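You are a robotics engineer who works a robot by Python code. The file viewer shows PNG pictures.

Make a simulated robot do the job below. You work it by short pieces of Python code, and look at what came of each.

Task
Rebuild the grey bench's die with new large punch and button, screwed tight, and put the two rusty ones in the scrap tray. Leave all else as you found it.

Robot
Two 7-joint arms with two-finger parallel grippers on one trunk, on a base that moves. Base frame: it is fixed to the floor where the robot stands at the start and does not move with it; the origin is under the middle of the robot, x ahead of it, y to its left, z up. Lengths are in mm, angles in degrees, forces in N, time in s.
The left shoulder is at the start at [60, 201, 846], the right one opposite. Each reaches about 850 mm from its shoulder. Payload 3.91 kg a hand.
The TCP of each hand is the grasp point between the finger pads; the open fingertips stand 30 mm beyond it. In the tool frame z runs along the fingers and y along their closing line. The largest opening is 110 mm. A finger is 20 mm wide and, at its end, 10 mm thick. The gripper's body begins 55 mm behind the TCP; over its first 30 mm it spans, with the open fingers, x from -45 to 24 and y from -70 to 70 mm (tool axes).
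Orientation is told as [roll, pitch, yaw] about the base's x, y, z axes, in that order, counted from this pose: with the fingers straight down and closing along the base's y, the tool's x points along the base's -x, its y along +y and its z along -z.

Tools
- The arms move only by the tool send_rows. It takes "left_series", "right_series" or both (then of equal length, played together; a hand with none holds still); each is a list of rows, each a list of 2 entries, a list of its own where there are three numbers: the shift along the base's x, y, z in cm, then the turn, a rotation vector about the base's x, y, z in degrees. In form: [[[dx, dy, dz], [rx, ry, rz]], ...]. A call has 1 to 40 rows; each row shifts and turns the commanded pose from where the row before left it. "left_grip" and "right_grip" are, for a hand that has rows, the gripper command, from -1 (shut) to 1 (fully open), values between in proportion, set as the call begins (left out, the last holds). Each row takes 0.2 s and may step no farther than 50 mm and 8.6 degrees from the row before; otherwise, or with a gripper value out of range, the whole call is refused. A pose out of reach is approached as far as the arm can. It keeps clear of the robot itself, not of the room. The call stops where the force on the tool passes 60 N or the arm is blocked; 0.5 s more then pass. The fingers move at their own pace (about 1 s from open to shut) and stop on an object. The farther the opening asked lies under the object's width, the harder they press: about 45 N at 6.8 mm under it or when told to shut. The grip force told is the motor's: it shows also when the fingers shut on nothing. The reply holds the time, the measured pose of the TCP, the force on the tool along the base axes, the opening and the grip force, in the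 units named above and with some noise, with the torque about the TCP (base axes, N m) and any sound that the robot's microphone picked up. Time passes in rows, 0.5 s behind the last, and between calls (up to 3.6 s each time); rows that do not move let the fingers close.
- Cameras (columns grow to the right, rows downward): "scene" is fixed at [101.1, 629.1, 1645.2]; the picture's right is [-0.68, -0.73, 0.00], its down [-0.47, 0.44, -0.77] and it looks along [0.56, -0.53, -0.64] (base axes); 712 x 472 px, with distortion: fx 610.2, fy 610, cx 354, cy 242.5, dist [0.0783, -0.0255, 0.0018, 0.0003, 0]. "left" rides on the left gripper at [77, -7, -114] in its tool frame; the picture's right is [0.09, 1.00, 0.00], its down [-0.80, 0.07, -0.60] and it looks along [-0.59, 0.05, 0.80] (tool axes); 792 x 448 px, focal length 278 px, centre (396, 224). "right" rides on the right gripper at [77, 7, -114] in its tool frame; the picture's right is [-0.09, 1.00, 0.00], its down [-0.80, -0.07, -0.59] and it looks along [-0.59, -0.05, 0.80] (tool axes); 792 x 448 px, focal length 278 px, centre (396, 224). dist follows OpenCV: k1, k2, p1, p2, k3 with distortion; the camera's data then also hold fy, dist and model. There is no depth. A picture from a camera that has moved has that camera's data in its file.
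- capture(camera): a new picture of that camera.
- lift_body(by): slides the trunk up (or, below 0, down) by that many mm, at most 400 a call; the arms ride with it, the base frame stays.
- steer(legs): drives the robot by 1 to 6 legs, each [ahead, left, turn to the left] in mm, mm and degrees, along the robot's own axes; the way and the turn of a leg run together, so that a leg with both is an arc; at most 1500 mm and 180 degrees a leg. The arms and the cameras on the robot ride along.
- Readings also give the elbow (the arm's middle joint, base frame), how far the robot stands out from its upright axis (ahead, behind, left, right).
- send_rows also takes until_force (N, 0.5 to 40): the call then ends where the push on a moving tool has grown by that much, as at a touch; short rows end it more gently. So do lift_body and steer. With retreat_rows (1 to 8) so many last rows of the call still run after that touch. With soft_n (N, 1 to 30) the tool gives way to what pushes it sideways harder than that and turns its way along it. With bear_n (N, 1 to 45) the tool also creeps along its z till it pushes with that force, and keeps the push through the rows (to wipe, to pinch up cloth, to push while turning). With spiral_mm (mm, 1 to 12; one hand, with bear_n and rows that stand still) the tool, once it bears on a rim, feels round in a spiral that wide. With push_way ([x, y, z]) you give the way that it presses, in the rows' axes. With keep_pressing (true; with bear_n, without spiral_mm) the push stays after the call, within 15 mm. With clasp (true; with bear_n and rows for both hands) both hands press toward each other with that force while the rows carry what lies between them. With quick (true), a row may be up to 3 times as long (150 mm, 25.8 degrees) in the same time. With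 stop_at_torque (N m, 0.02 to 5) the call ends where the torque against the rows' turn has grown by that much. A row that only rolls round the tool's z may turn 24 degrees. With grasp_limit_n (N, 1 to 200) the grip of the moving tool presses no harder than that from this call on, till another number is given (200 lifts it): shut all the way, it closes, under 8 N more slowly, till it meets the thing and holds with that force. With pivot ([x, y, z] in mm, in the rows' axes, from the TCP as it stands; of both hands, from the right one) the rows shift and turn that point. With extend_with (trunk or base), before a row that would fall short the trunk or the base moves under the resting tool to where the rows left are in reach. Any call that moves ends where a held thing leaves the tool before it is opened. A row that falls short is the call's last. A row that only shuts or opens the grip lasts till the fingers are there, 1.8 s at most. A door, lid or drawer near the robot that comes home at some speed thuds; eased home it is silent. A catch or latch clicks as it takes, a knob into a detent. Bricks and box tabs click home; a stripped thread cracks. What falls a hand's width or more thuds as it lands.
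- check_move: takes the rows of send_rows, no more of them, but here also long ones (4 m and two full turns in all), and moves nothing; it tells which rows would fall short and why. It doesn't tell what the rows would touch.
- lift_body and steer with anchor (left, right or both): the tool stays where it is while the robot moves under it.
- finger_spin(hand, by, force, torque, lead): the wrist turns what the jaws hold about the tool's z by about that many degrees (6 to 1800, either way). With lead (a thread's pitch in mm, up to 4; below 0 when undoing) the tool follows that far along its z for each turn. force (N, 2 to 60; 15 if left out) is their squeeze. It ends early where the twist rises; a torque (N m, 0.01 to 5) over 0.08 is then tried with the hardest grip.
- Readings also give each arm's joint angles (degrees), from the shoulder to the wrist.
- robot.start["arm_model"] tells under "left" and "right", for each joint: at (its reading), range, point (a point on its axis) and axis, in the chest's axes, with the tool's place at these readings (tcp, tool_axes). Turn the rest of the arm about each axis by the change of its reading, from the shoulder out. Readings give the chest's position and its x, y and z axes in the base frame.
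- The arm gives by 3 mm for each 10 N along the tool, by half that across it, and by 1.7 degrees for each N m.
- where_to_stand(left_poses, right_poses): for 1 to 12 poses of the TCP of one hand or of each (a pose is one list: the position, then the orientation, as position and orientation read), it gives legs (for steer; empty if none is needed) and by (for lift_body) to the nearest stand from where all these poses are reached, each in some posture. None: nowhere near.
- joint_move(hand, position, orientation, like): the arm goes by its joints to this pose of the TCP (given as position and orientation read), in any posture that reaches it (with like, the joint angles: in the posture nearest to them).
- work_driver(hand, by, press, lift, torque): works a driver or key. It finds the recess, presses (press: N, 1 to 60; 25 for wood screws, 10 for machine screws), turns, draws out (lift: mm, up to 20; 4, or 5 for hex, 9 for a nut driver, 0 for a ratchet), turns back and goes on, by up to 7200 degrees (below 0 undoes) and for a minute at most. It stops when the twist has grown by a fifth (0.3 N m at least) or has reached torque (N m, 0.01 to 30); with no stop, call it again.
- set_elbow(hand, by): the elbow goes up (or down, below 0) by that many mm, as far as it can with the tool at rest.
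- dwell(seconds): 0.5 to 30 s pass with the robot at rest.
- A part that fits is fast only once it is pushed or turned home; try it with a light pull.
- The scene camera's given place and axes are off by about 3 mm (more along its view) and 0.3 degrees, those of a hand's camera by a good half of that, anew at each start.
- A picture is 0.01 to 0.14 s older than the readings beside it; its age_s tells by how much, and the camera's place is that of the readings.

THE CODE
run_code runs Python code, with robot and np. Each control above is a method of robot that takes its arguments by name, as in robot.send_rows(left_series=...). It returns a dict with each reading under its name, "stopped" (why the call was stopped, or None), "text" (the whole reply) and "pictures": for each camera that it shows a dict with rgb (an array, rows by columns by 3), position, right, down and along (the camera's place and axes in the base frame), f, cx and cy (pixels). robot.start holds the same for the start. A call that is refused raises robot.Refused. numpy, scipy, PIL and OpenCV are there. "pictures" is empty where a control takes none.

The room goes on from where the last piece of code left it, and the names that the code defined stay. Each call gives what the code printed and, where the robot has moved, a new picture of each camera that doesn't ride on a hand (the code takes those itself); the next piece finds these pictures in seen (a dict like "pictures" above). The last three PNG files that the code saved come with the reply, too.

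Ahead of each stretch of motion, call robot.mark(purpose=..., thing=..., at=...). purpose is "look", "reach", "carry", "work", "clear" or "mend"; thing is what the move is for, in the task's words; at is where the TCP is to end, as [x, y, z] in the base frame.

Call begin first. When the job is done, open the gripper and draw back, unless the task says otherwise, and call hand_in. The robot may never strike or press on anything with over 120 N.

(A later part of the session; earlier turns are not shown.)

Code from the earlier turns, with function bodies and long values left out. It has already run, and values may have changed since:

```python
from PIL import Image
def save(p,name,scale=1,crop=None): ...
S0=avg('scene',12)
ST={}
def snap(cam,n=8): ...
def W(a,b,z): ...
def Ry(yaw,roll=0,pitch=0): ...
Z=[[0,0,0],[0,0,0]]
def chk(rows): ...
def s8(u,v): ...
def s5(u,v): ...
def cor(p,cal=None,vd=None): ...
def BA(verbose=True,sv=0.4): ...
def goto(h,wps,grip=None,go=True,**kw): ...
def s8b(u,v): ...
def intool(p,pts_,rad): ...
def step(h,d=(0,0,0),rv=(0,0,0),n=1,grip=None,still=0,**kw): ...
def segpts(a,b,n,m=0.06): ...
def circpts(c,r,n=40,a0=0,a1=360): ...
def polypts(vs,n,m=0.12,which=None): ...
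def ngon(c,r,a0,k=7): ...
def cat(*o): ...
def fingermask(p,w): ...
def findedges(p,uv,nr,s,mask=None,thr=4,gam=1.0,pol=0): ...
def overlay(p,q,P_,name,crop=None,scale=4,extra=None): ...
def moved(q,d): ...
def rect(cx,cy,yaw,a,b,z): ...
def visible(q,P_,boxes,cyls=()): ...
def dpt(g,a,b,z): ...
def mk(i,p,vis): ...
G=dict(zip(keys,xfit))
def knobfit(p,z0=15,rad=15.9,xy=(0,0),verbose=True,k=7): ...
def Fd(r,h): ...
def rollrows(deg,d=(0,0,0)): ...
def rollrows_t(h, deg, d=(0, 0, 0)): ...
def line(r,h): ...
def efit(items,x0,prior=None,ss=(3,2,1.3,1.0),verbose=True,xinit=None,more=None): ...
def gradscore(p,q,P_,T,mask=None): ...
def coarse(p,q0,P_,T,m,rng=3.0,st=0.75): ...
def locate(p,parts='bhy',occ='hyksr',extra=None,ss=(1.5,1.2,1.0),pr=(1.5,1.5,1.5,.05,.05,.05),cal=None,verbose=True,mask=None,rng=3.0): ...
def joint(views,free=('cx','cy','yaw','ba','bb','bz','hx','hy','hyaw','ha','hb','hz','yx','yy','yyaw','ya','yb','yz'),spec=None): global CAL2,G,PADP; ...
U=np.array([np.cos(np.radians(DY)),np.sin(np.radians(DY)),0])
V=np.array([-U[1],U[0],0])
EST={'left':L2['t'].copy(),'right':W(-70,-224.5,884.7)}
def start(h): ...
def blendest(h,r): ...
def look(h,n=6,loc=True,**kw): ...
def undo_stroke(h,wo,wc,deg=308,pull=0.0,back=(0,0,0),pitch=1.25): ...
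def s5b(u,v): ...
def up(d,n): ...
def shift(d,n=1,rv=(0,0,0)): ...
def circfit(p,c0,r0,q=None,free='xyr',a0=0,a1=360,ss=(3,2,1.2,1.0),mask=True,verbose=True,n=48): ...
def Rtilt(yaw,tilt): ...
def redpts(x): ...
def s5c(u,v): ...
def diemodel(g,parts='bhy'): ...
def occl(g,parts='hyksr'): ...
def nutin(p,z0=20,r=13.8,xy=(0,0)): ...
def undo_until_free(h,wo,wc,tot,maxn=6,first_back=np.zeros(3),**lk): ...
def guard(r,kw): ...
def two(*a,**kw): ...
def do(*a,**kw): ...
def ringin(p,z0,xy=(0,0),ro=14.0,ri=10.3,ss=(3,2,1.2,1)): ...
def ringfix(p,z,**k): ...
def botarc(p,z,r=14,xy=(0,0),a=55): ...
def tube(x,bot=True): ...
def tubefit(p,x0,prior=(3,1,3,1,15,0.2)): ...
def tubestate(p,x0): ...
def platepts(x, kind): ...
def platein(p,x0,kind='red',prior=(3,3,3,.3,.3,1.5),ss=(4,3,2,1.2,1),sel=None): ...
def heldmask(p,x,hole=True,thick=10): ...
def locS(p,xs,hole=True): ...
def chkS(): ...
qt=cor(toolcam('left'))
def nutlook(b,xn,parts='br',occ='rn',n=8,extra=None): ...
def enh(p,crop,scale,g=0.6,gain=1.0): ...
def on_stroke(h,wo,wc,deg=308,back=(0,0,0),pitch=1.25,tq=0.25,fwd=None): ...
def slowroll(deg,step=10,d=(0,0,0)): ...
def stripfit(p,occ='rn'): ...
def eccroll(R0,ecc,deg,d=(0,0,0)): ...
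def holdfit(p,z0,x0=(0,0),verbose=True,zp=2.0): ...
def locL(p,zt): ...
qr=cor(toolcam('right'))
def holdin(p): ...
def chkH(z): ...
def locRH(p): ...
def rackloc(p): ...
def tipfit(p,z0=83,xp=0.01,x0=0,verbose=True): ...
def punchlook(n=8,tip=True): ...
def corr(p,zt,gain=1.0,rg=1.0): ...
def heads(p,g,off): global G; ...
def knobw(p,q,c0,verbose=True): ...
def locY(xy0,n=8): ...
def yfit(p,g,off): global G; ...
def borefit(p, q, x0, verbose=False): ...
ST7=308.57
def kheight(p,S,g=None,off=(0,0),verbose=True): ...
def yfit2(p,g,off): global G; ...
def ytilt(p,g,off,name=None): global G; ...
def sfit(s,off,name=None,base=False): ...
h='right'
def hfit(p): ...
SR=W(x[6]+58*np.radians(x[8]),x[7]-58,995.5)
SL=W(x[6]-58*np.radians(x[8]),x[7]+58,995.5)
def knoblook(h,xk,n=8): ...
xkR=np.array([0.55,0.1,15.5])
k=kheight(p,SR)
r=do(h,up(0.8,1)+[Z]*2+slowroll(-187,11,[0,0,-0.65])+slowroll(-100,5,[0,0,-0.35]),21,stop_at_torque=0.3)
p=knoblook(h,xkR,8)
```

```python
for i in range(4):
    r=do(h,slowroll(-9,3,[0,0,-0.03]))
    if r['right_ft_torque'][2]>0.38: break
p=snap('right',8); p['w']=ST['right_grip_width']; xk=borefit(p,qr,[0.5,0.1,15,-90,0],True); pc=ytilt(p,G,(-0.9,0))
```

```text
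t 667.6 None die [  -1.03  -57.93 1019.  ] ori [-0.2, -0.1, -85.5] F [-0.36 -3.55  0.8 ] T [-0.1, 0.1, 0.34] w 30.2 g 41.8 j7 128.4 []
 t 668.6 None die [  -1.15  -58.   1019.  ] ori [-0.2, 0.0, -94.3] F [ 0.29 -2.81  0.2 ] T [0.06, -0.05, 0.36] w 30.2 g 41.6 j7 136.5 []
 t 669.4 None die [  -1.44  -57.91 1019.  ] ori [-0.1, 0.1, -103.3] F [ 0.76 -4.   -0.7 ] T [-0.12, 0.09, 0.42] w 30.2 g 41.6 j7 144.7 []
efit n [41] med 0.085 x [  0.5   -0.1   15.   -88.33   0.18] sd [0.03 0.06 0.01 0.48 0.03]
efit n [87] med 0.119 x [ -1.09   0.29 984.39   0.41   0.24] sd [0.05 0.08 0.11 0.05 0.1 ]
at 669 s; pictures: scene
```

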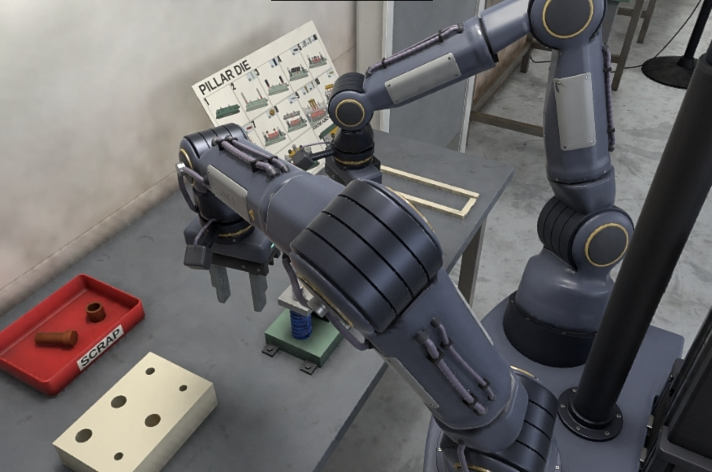

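```python
EST['right']=np.r_[SR[:2],1018.5]
robot.mark(purpose='clear',thing='knob',at=W(-40,-290,1090).tolist())
r=do('right',[Z]*2+up(14,1),44)
robot.mark(purpose='reach',thing='knob',at=(SL+[0,0,25]).tolist())
wr=[(SR+[0,0,80],Ry(-98),25),(W(-40,-290,1090),Ry(-25))]
wl=[(SL+[0,0,70],Ry(-13),18),(SL+[0,0,47],Ry(-11.5))]
rows=two(wr,wl,go=False,pr=dict(v=32),pl=dict(v=28),dl=3)
r=two(wr,wl,gl=42,pr=dict(v=32),pl=dict(v=28),dl=3)
h='left'
p=snap('left',10); p['w']=ST['left_grip_width']; locate(p,parts='bh',occ='hyskr',rng=3.75); EST[h]=p['t'].copy()
x=hfit(p); kl=kheight(p,SL); pc=ytilt(p,G,(-0.9,0),'a.png')
PR=snap('right',6); save(PR,'b.png',1.5)
```

```text
t 670.9 None die [  -1.47  -56.64 1034.7 ] ori [-0.2, 0.1, -103.9] F [ 0.01 -0.63  0.1 ] T [0.0, -0.03, 0.03] w 43.9 g 0.1 j7 145.4 []
{'right': 14, 'left': 13}
14 rows: every row is in reach
t 674.7 stopped: None ["left joints allow a turn about the tool's z of: [220.0, -220.0]", "right joints allow a turn about the tool's z of: [130.0, -210.0]"]
  right pos [746.0, -182.9, 1090.2] die [ -40.1  -288.53 1090.2 ] ori [0.4, 0.2, -25.2] F(die) [0.  0.  0.3] T [0.01, -0.01, 0.01] w 43.9 g 0.1 
     j [-19.4, 2.8, -27.8, 98.0, -18.6, 76.9, 38.1] elb [447.6, -252.4, 1364.7]
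  left pos [679.9, 158.9, 1041.7] die [  -2.86   57.61 1041.7 ] ori [-0.1, 0.0, -11.7] F(die) [0.2  0.99 0.1 ] T [0.0, 0.01, -0.02] w 42.1 g 0.1 
     j [-20.5, 31.7, 19.5, 91.9, -26.8, 73.0, 20.6] elb [428.8, 320.7, 1340.9]
    right est [ -40. -290. 1090.] cam-pose die [ -38.28 -291.17 1090.79] [  0.42   0.05 -25.24]
    left est [  -0.72   58.02 1042.5 ] cam-pose die [  -2.66   58.73 1042.05] [ -0.18   0.02 -11.61]
located n 159 med 0.138 d [ 0.69 -0.2   0.11 -0.05  0.05  0.08] sd [0.06 0.1  0.12] tool die [  -2.06   58.33 1042.15] [ -0.24   0.07 -11.53]
holder offset [-0.84 -0.15 -0.05  0.04] sd [0.09 0.1  0.03 0.09] med 0.1010572356360729 tool [  -2.24   58.06 1042.26]
knob top z 1003.51 r 16.02 angle 1.5 med 0.095 [  -0.65   58.19 1003.51]
efit n [83] med 0.131 x [ -1.01   0.21 984.19   0.68   0.02] sd [0.05 0.06 0.12 0.05 0.09]
at 675 s; pictures: scene, a.png, b.png
```

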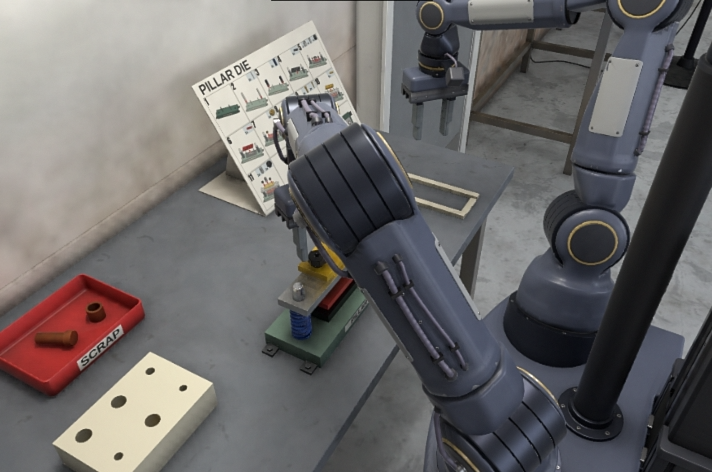

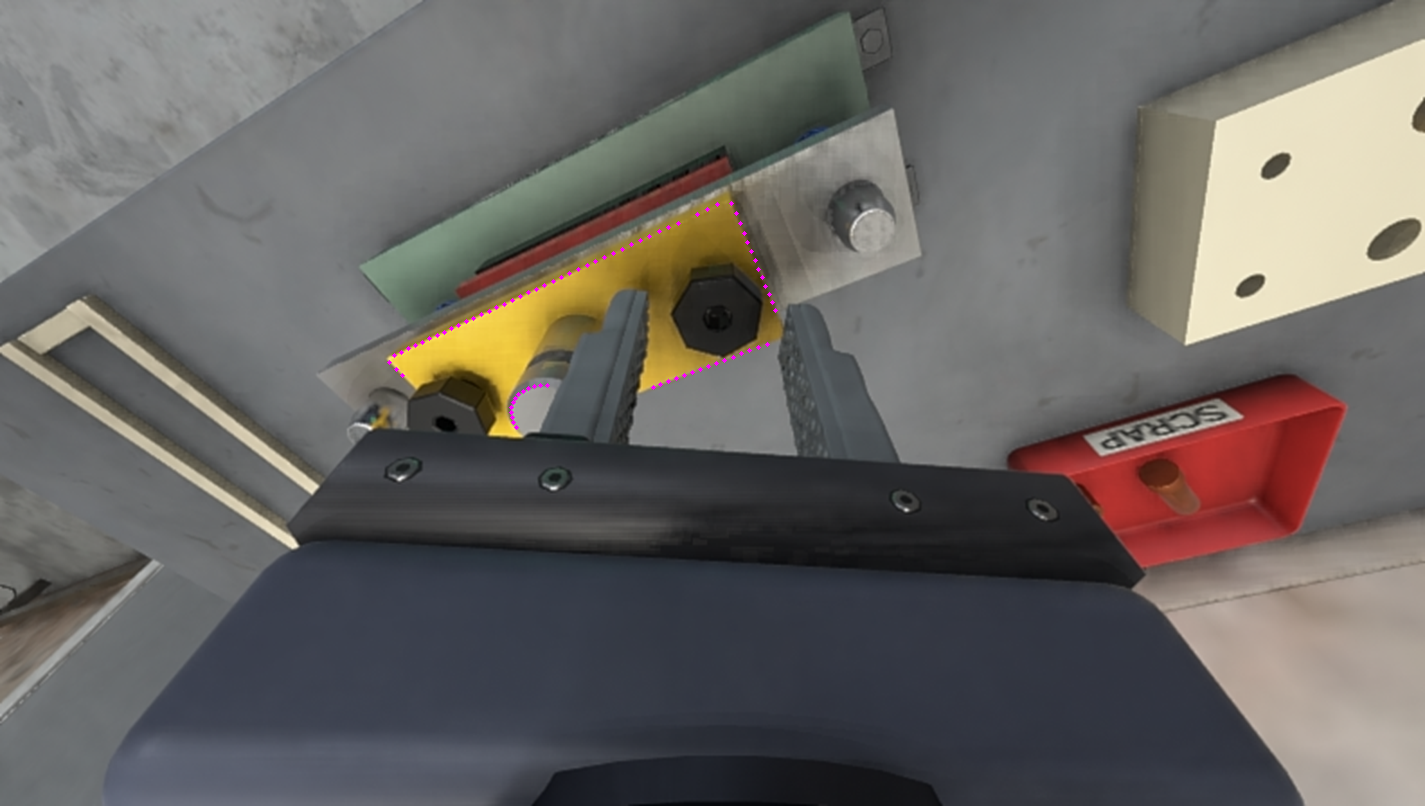

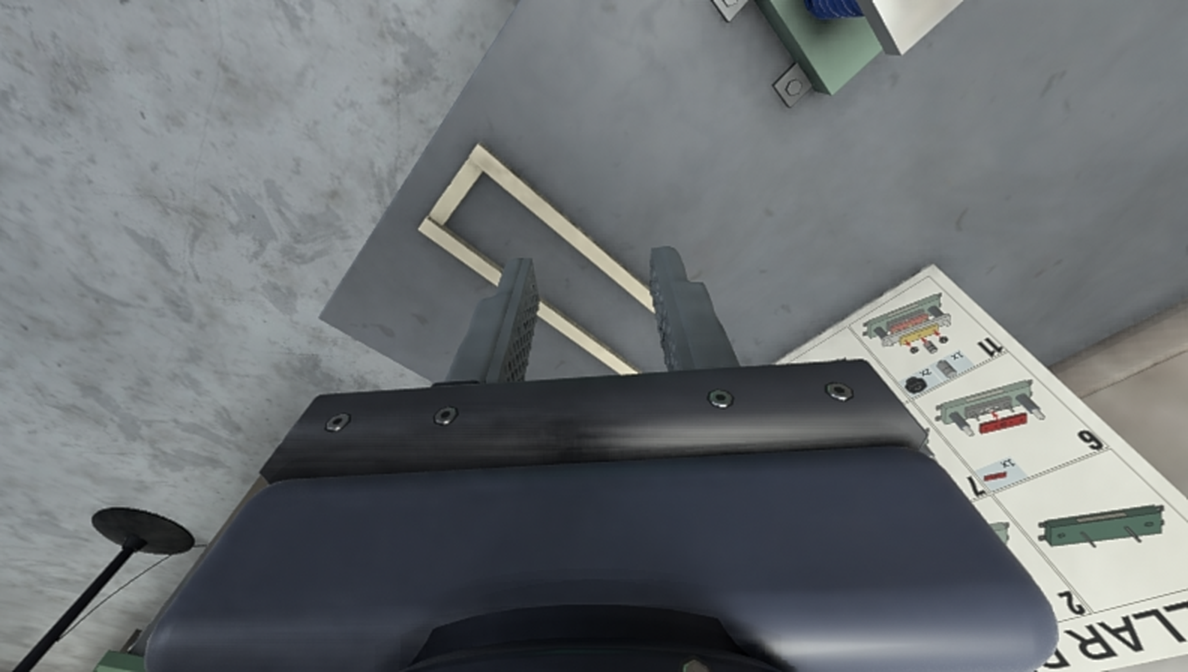

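```python
d=np.r_[SL[:2],1020.3]-p['t']; d[:2]*=0.9
r=do(h,shift([d[0],d[1],-8],1)+up(d[2]+8+3,2)+up(-3,1),40,until_force=6)
p=snap('left',6); p['w']=ST['left_grip_width']; locate(p,parts='bh',occ='hyskr',rng=3.0); EST[h]=p['t'].copy()
d=SL-p['t']; d[2]=0; print(d@U,d@V)
robot.mark(purpose='work',thing='knob',at=(SL+[0,0,25]).tolist())
r=do(h,shift(0.7*d,1)+[Z]*2+slowroll(-9,3),21)
tot=9
while r['left_ft_torque'][2]<0.39 and tot<150:
    st=18 if r['left_ft_torque'][2]<0.15 else 9
    r=do(h,slowroll(-st,st/3,[0,0,-st/288])); tot+=st
print('turned',tot)
p=snap('left',10); p['w']=ST['left_grip_width']; xk=borefit(p,qt,[0,0.1,15.5,-90,0],True); pc=ytilt(p,G,(-0.9,0),'a.png')
```

```text
t 676.0 None die [  -0.44   58.01 1021.  ] ori [-0.1, 0.1, -11.7] F [-0.85 -0.37 -0.1 ] T [-0.01, -0.01, -0.01] w 39.8 g 0.0 j7 21.1 []
located n 158 med 0.138 d [-0.28  0.82 -1.1  -0.12  0.04  0.17] sd [0.05 0.09 0.1 ] tool die [  -0.12   57.94 1020.5 ] [ -0.24   0.23 -11.55]
-0.5938857771324798 0.08242419621695299
 t 678.0 None die [  -0.83   57.09 1019.2 ] ori [-0.1, 0.1, -19.8] F [-0.29  1.45  0.5 ] T [-0.01, -0.06, 0.45] w 30.4 g 41.4 j7 13.8 []
turned 9
efit n [45] med 0.119 x [  0.25   0.27  15.5  -92.07   0.16] sd [0.04 0.05 0.01 0.52 0.03]
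efit n [58] med 0.115 x [ -1.3   -0.26 984.12   0.    -2.4 ] sd [0.06 0.1  0.15 0.14 0.58]
at 678 s; pictures: scene, a.png
```

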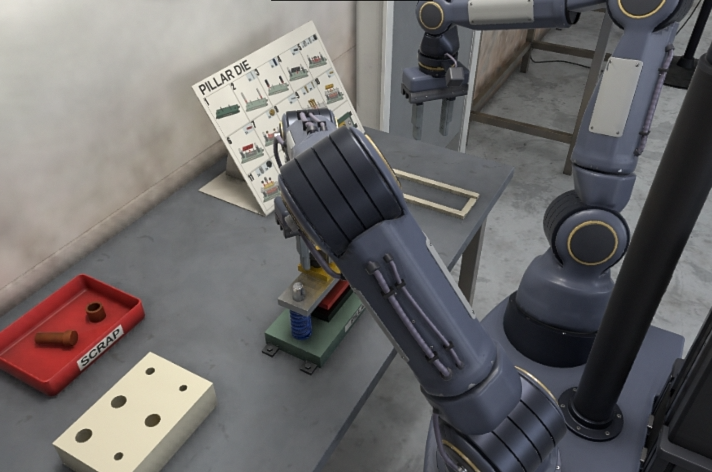

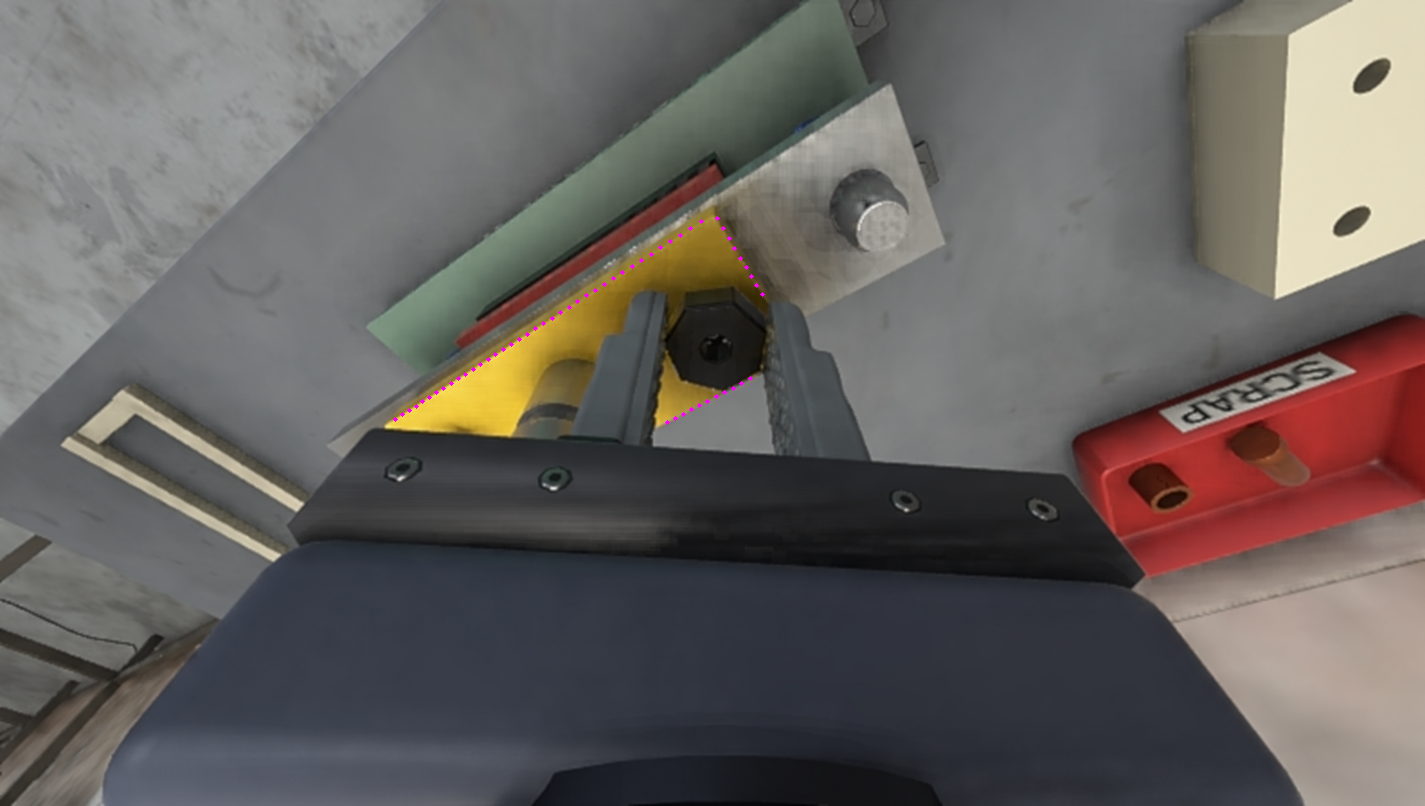

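```python
k0=kheight(pc,SL)
r=do(h,slowroll(-12,3,[0,0,-0.04]))
p=snap('left',10); p['w']=ST['left_grip_width']; locate(p,parts='bh',occ='hyskr',rng=3.0); EST[h]=p['t'].copy()
k1=kheight(p,SL); xk=borefit(p,qt,[0,0.1,15.5,-92,0],True)
overlay(p,p['q'],polypts(ngon(k1[:3],15.6+k1[4],k1[3],7),10)[0],'a.png',(340,130,460,235),8)
```

```text
knob top z 1003.19 r 16.14 angle 45.3 med 0.153 [  -0.68   58.08 1003.19]
 t 679.2 None die [  -0.86   56.99 1019.2 ] ori [-0.1, 0.0, -31.4] F [ 0.53  0.36 -0.2 ] T [0.08, -0.01, 0.51] w 30.6 g 43.2 j7 3.0 []
located n 104 med 0.097 d [ 0.81  0.04 -1.42  0.03 -0.03  0.01] sd [0.07 0.07 0.14] tool die [  -0.74   58.2  1019.77] [ -0.16  -0.1  -31.41]
knob top z 1003.27 r 16.16 angle 35.5 med 0.082 [  -0.68   58.07 1003.27]
efit n [46] med 0.116 x [  0.5    0.07  15.5  -93.44   0.02] sd [0.03 0.04 0.01 0.46 0.03]
at 679 s; pictures: scene, a.png
```

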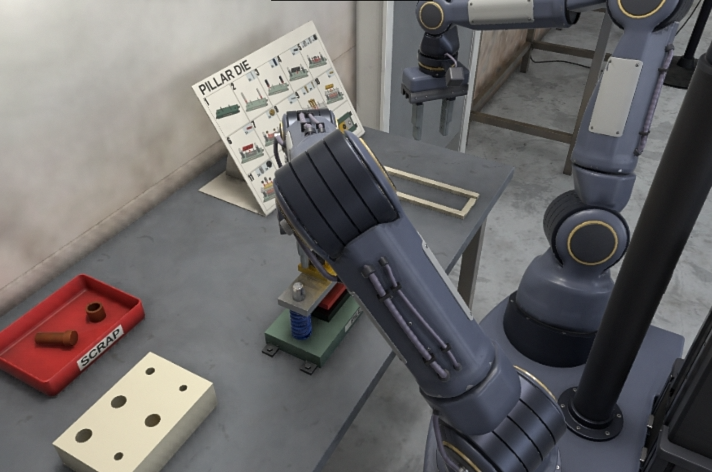

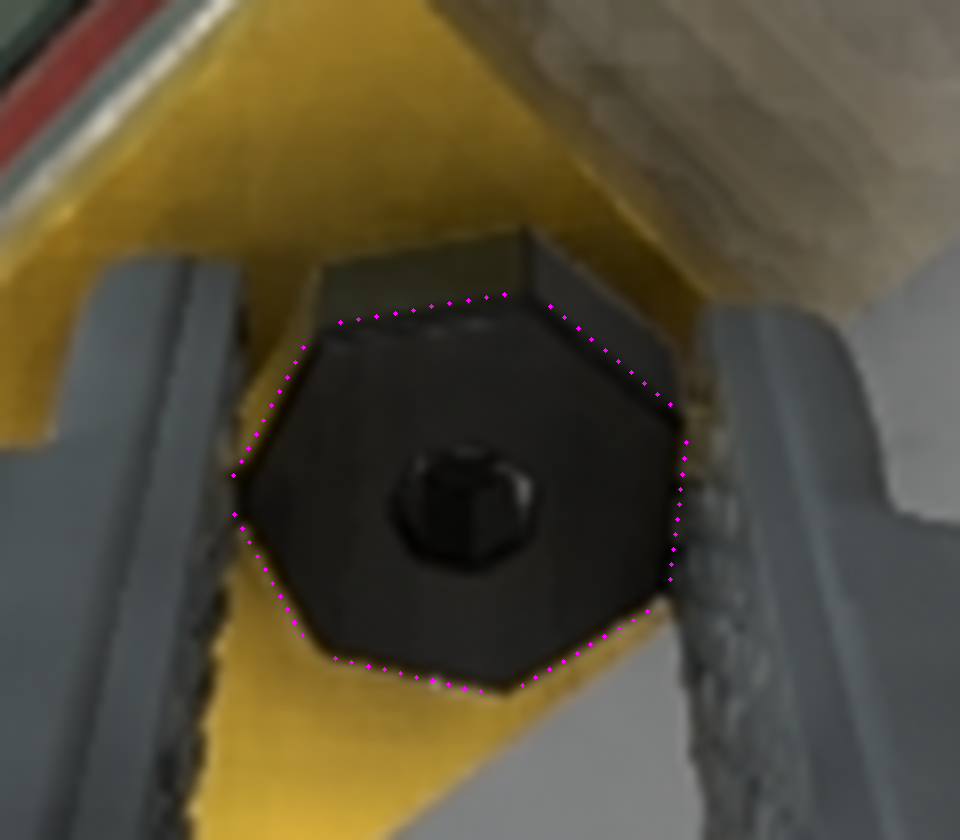

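```python
robot.mark(purpose='clear',thing='knob',at=W(-40,300,1100).tolist())
r=do(h,[Z]*2+up(12,1),46)
r=two(None,[(SL+[0,0,75],Ry(-20),25),(W(-10,85,1100),Ry(8))],pl=dict(v=28))
p=snap('left',12); p['w']=ST['left_grip_width']; locate(p,parts='bh',occ='hyskr',rng=3.75); EST[h]=p['t'].copy(); LF=p
x=hfit(p); kl=kheight(p,SL); kr=kheight(p,SR); pc=ytilt(p,G,(-0.9,0))
save(p,'a.png',1.7); save(p,'b.png',5,(190,20,470,230))
```

```text
t 681.2 None die [  -0.85   58.03 1033.2 ] ori [-0.2, 0.0, -32.6] F [ 0.45 -0.24 -0.4 ] T [0.01, 0.02, 0.0] w 45.6 g 0.1 j7 1.5 []
t 683.1 stopped: None ["left joints allow a turn about the tool's z of: [240.0, -150.0]"]
  left pos [664.8, 184.1, 1101.1] die [  -9.89   86.13 1101.1 ] ori [0.2, 0.1, 8.1] F(die) [-0.48 -0.9   0.2 ] T [0.02, 0.01, 0.0] w 45.6 g 0.1 
     j [-22.9, 24.8, 16.0, 88.4, -22.7, 81.4, 35.0] elb [390.5, 321.5, 1353.8]
    left est [ -10.   85. 1100.] cam-pose die [  -9.6    86.74 1101.42] [0.12 0.07 8.16]
located n 167 med 0.113 d [ 0.17 -1.32 -0.31 -0.06  0.09  0.1 ] sd [0.1  0.15 0.14] tool die [  -9.83   85.43 1101.12] [0.07 0.16 8.26]
holder offset [-0.94 -0.02 -0.06 -0.02] sd [0.09 0.12 0.04 0.09] med 0.10257691589469796 tool [ -10.17   85.33 1101.09]
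knob top z 1005.44 r 15.55 angle 35.5 med 0.131 [  -0.69   58.11 1005.44]
knob top z 1003.86 r 15.73 angle 10.5 med 0.076 [  -0.58  -58.   1003.86]
efit n [113] med 0.141 x [ -0.86   0.27 984.37   0.56   0.19] sd [0.06 0.06 0.12 0.05 0.08]
at 683 s; pictures: scene, a.png, b.png
```

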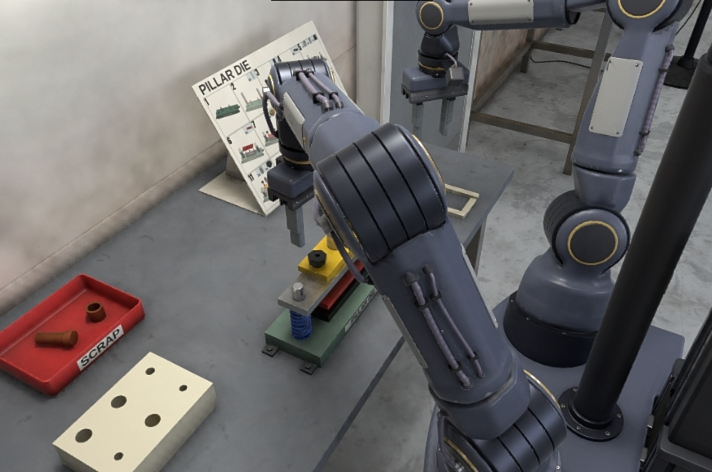

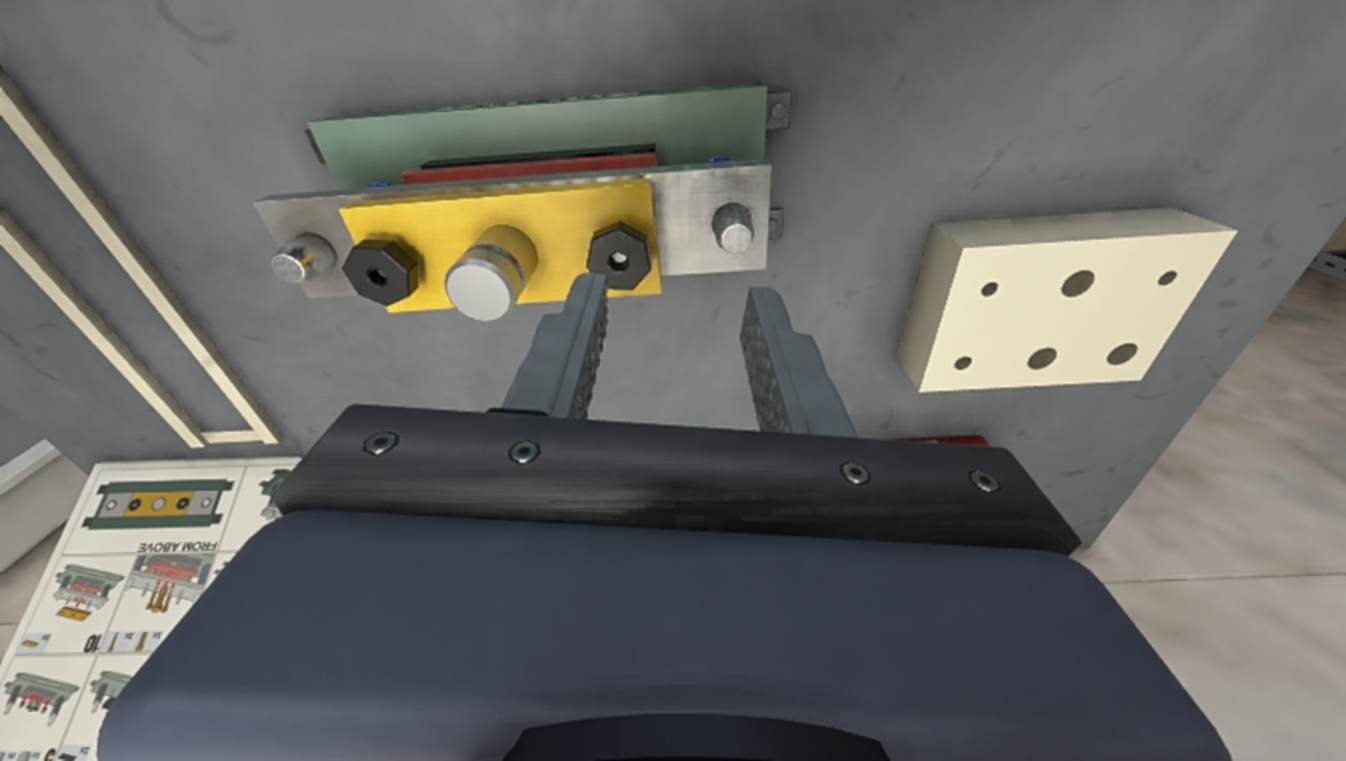

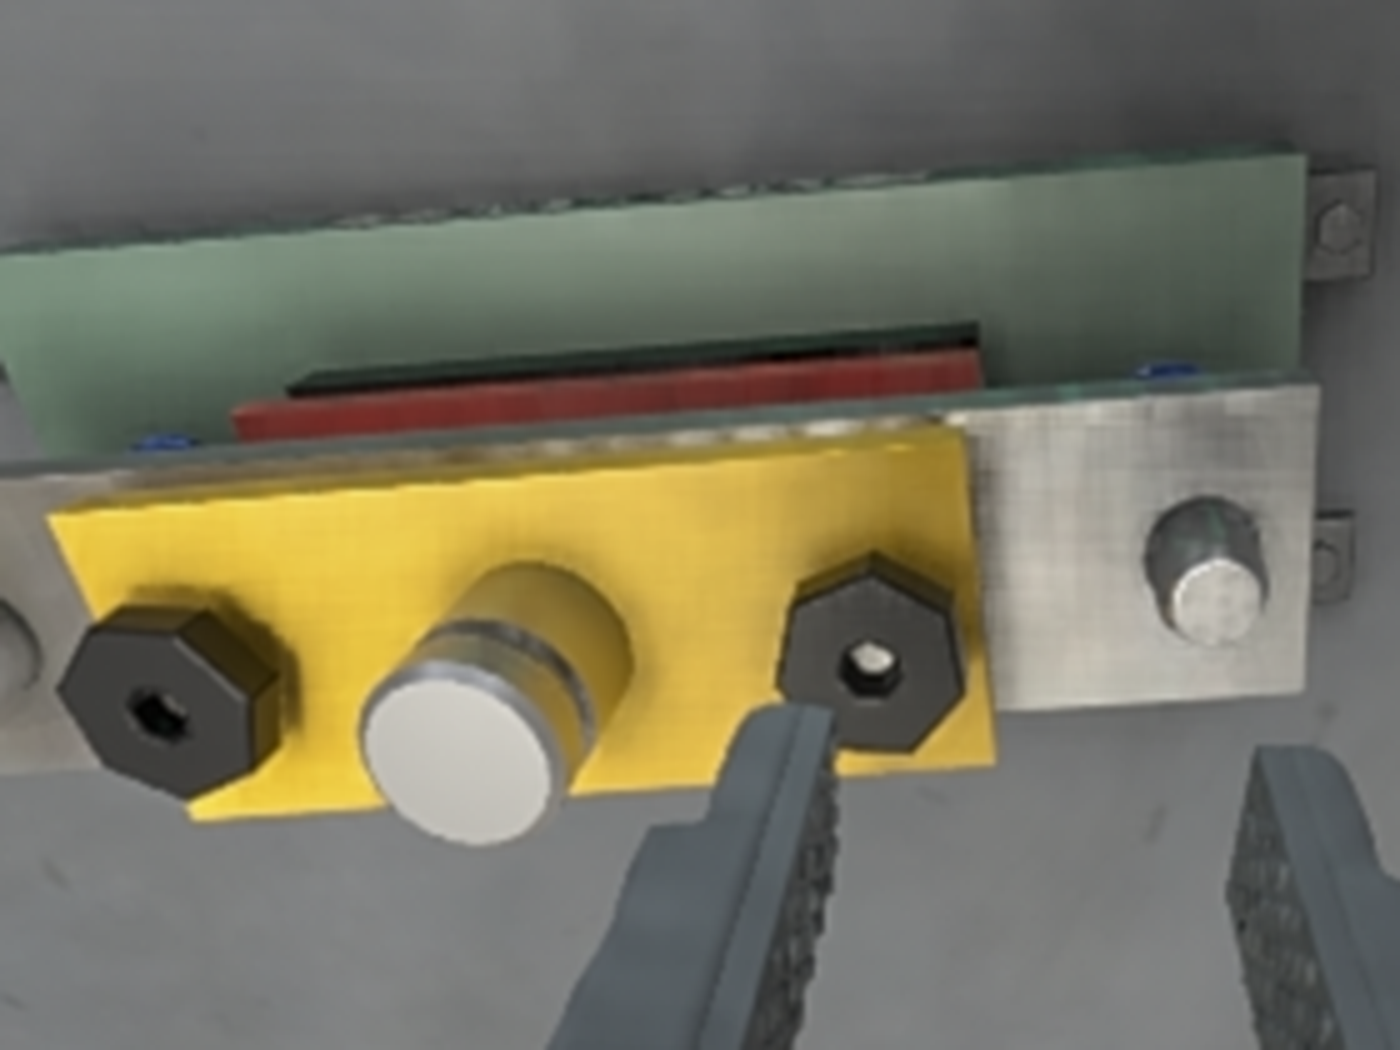

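```python
robot.mark(purpose='clear',thing='die',at=W(-110,470,1090).tolist())
wl=[(W(-110,470,1090),Ry(20))]
wr=[(W(-90,-310,1095),Ry(-10))]
rows=two(wr,wl,go=False,pl=dict(v=34),pr=dict(v=14))
r=two(wr,wl,gl=110,gr=110,pl=dict(v=34),pr=dict(v=14))
s=snap('scene',16)
Image.fromarray(np.vstack([S0['rgb'],s['rgb']])).resize((1140,1510),Image.LANCZOS).save('a.png')
c=(250,185,410,375)
Image.fromarray(np.hstack([enh(S0,c,6,0.85),enh(s,c,6,0.85)])).save('b.png')
p=snap('left',6); save(p,'c.png',1.6)
```

```text
{'right': 5, 'left': 15}
15 rows: every row is in reach
t 687.0 stopped: None ["left joints allow a turn about the tool's z of: [150.0, -190.0]", "right joints allow a turn about the tool's z of: [150.0, -200.0]"]
  right pos [704.2, -217.1, 1095.9] die [ -90.1  -308.94 1095.9 ] ori [-0.1, -0.1, -9.8] F(die) [-0.24  0.6   0.7 ] T [0.01, -0.02, 0.02] w 110.2 g 0.0 
     j [-18.9, -6.4, -27.7, 104.0, -23.3, 79.3, 22.3] elb [404.0, -283.6, 1359.6]
  left pos [454.8, 522.3, 1090.3] die [-111.27  471.1  1090.3 ] ori [0.1, 0.1, 19.8] F(die) [ 0.42 -0.34 -0.2 ] T [0.01, 0.02, 0.0] w 109.5 g 0.1 
     j [11.6, -4.8, -13.5, 99.6, -19.8, 77.0, -19.6] elb [220.1, 329.0, 1364.3]
    right est [ -90. -310. 1095.] cam-pose die [ -88.92 -310.27 1095.15] [-0.12 -0.02 -9.84]
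    left est [-110.  470. 1090.] cam-pose die [-109.67  470.9  1089.94] [ 0.11  0.05 19.76]
at 687 s; pictures: scene, a.png, b.png, c.png
```

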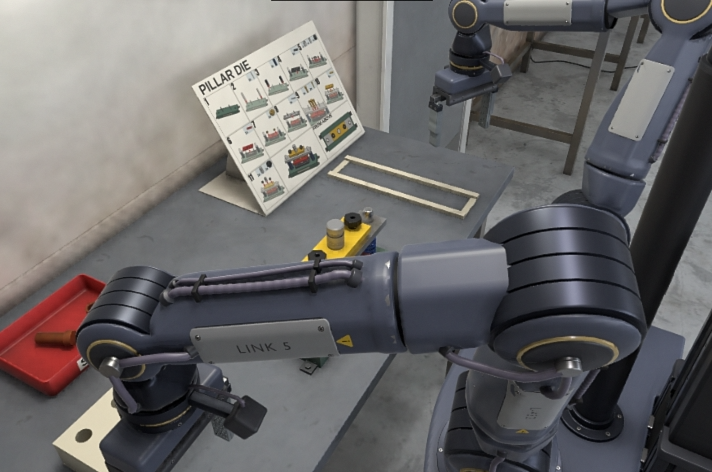

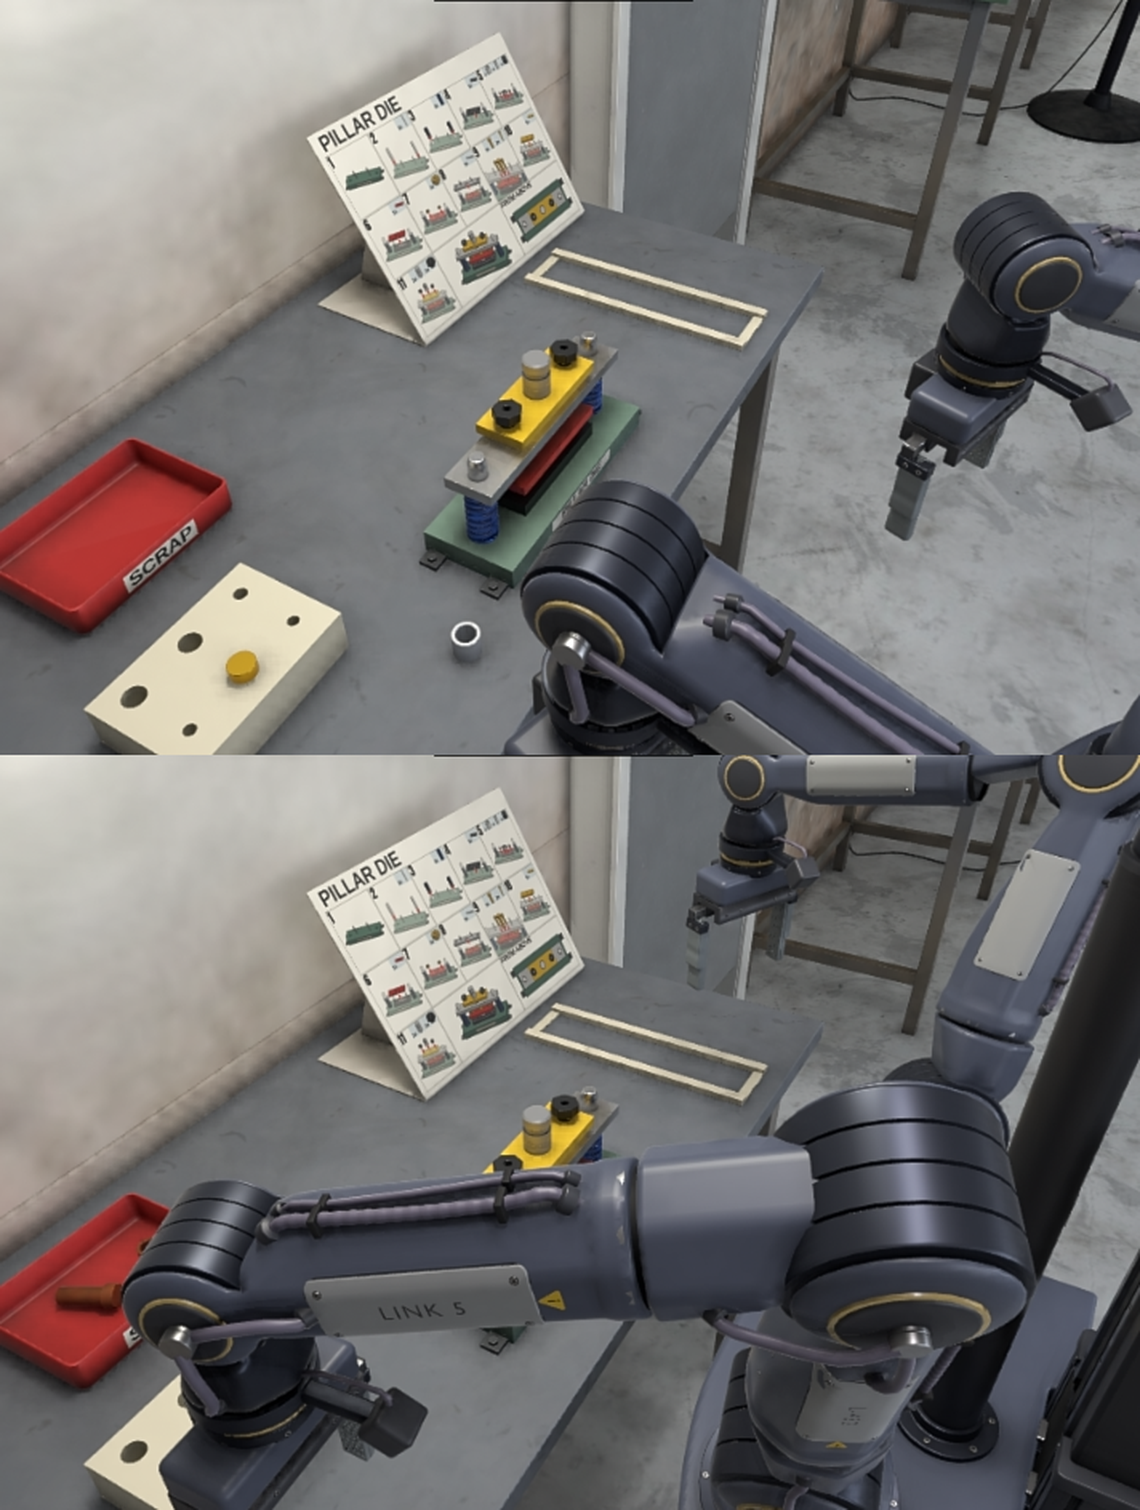

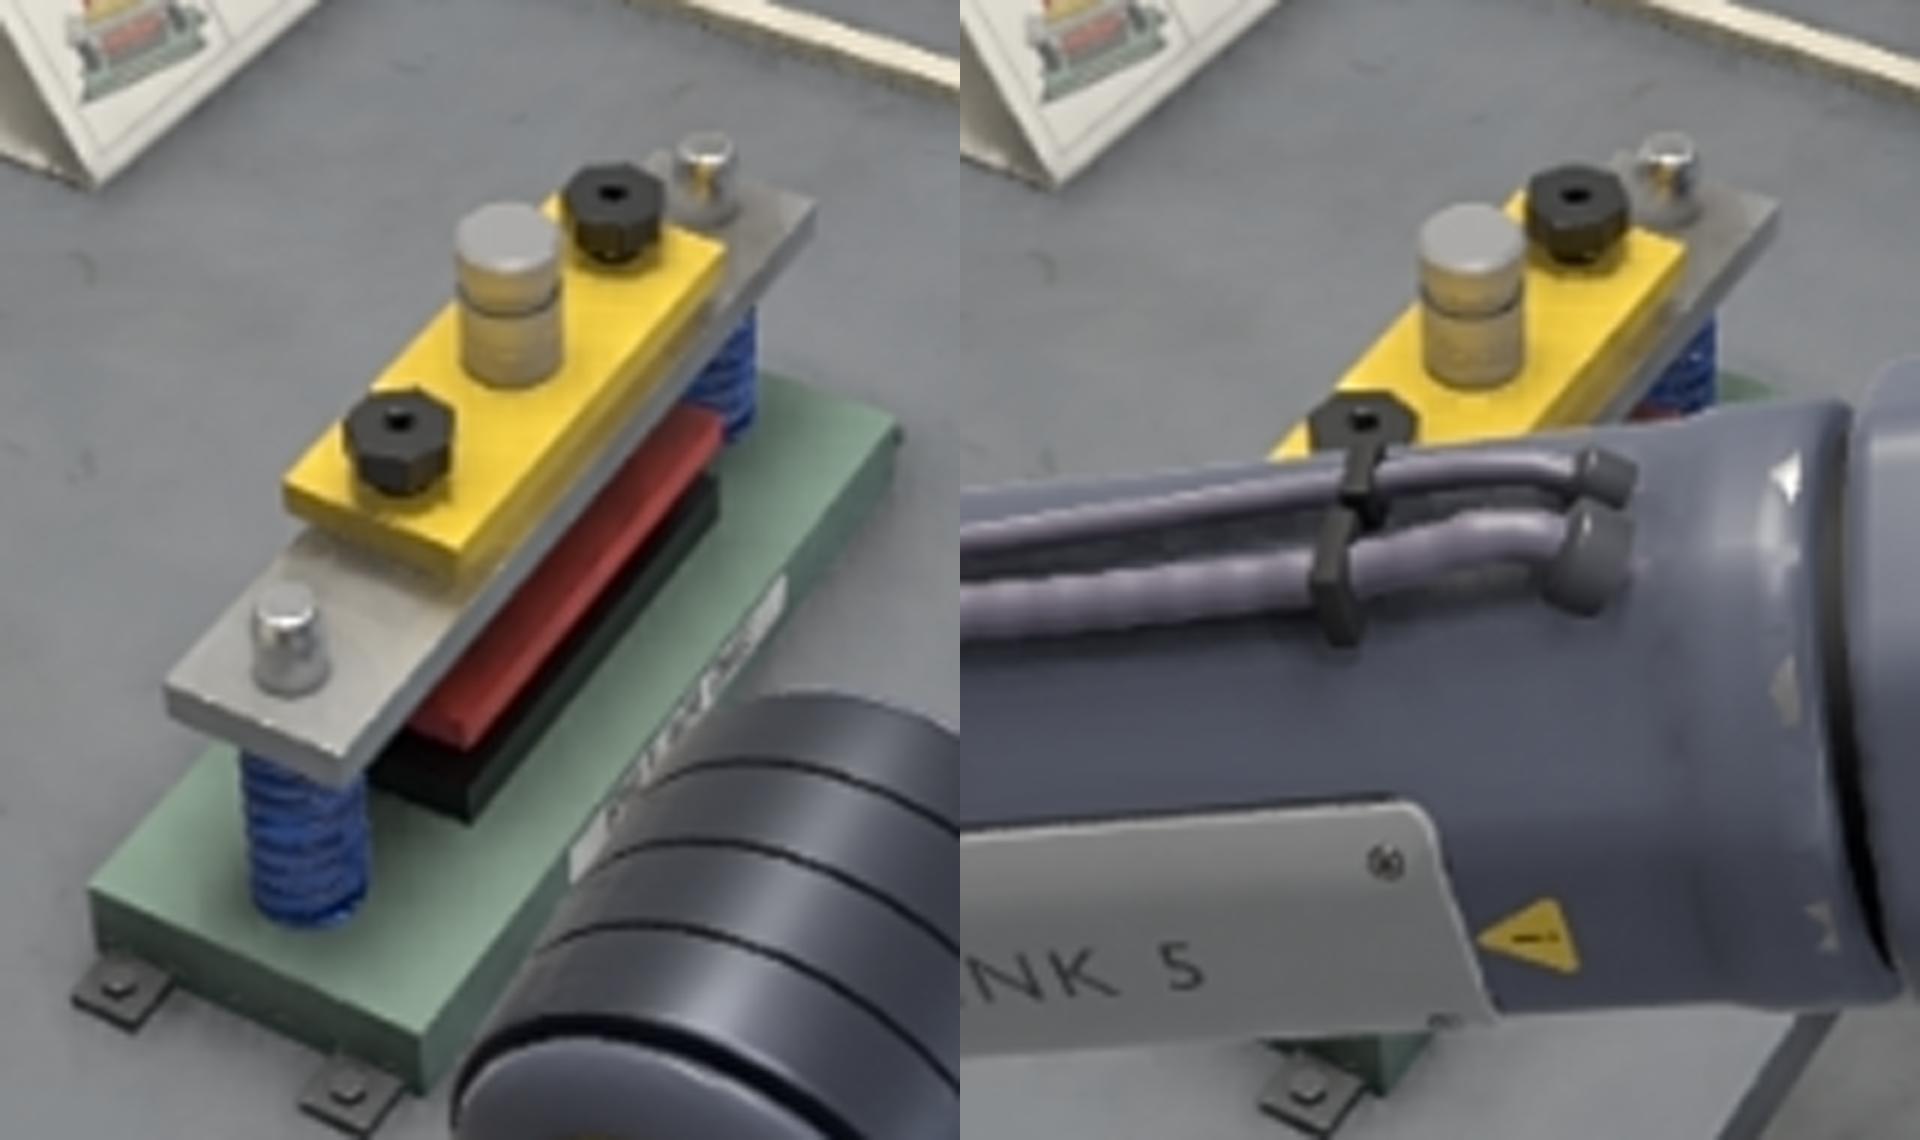

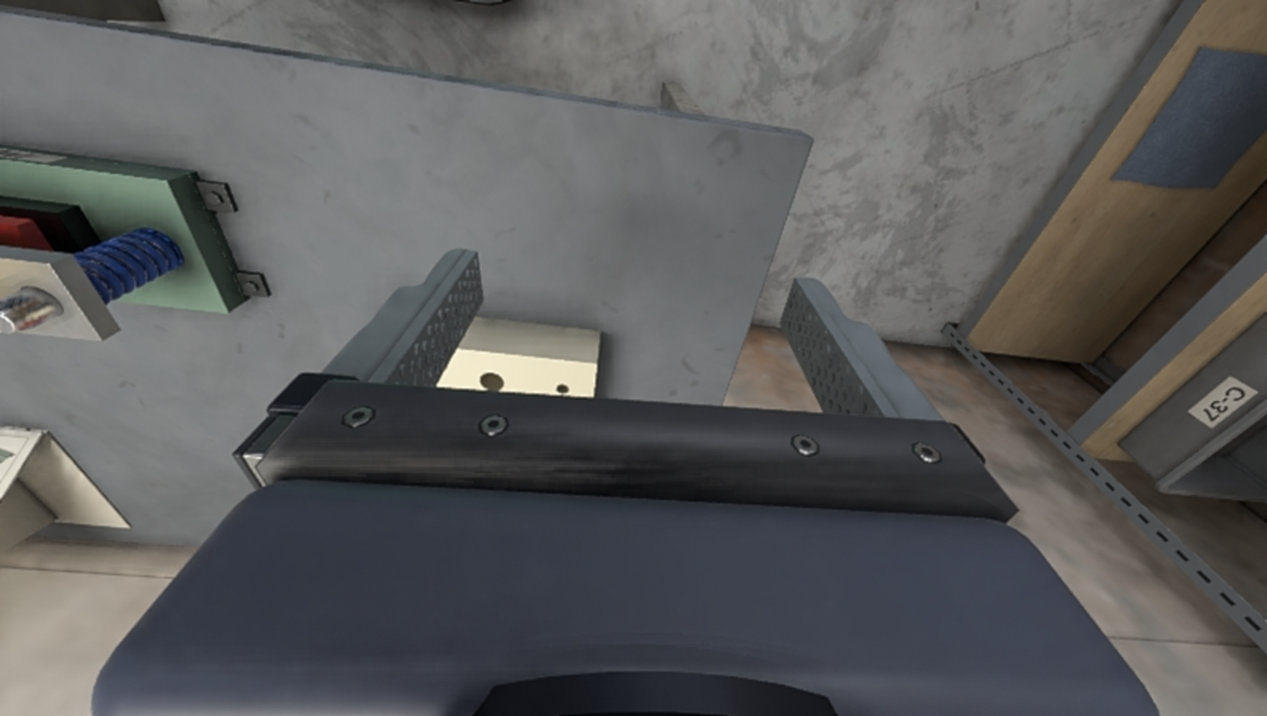

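Request:
hand_in()

```text
Handed in.
```

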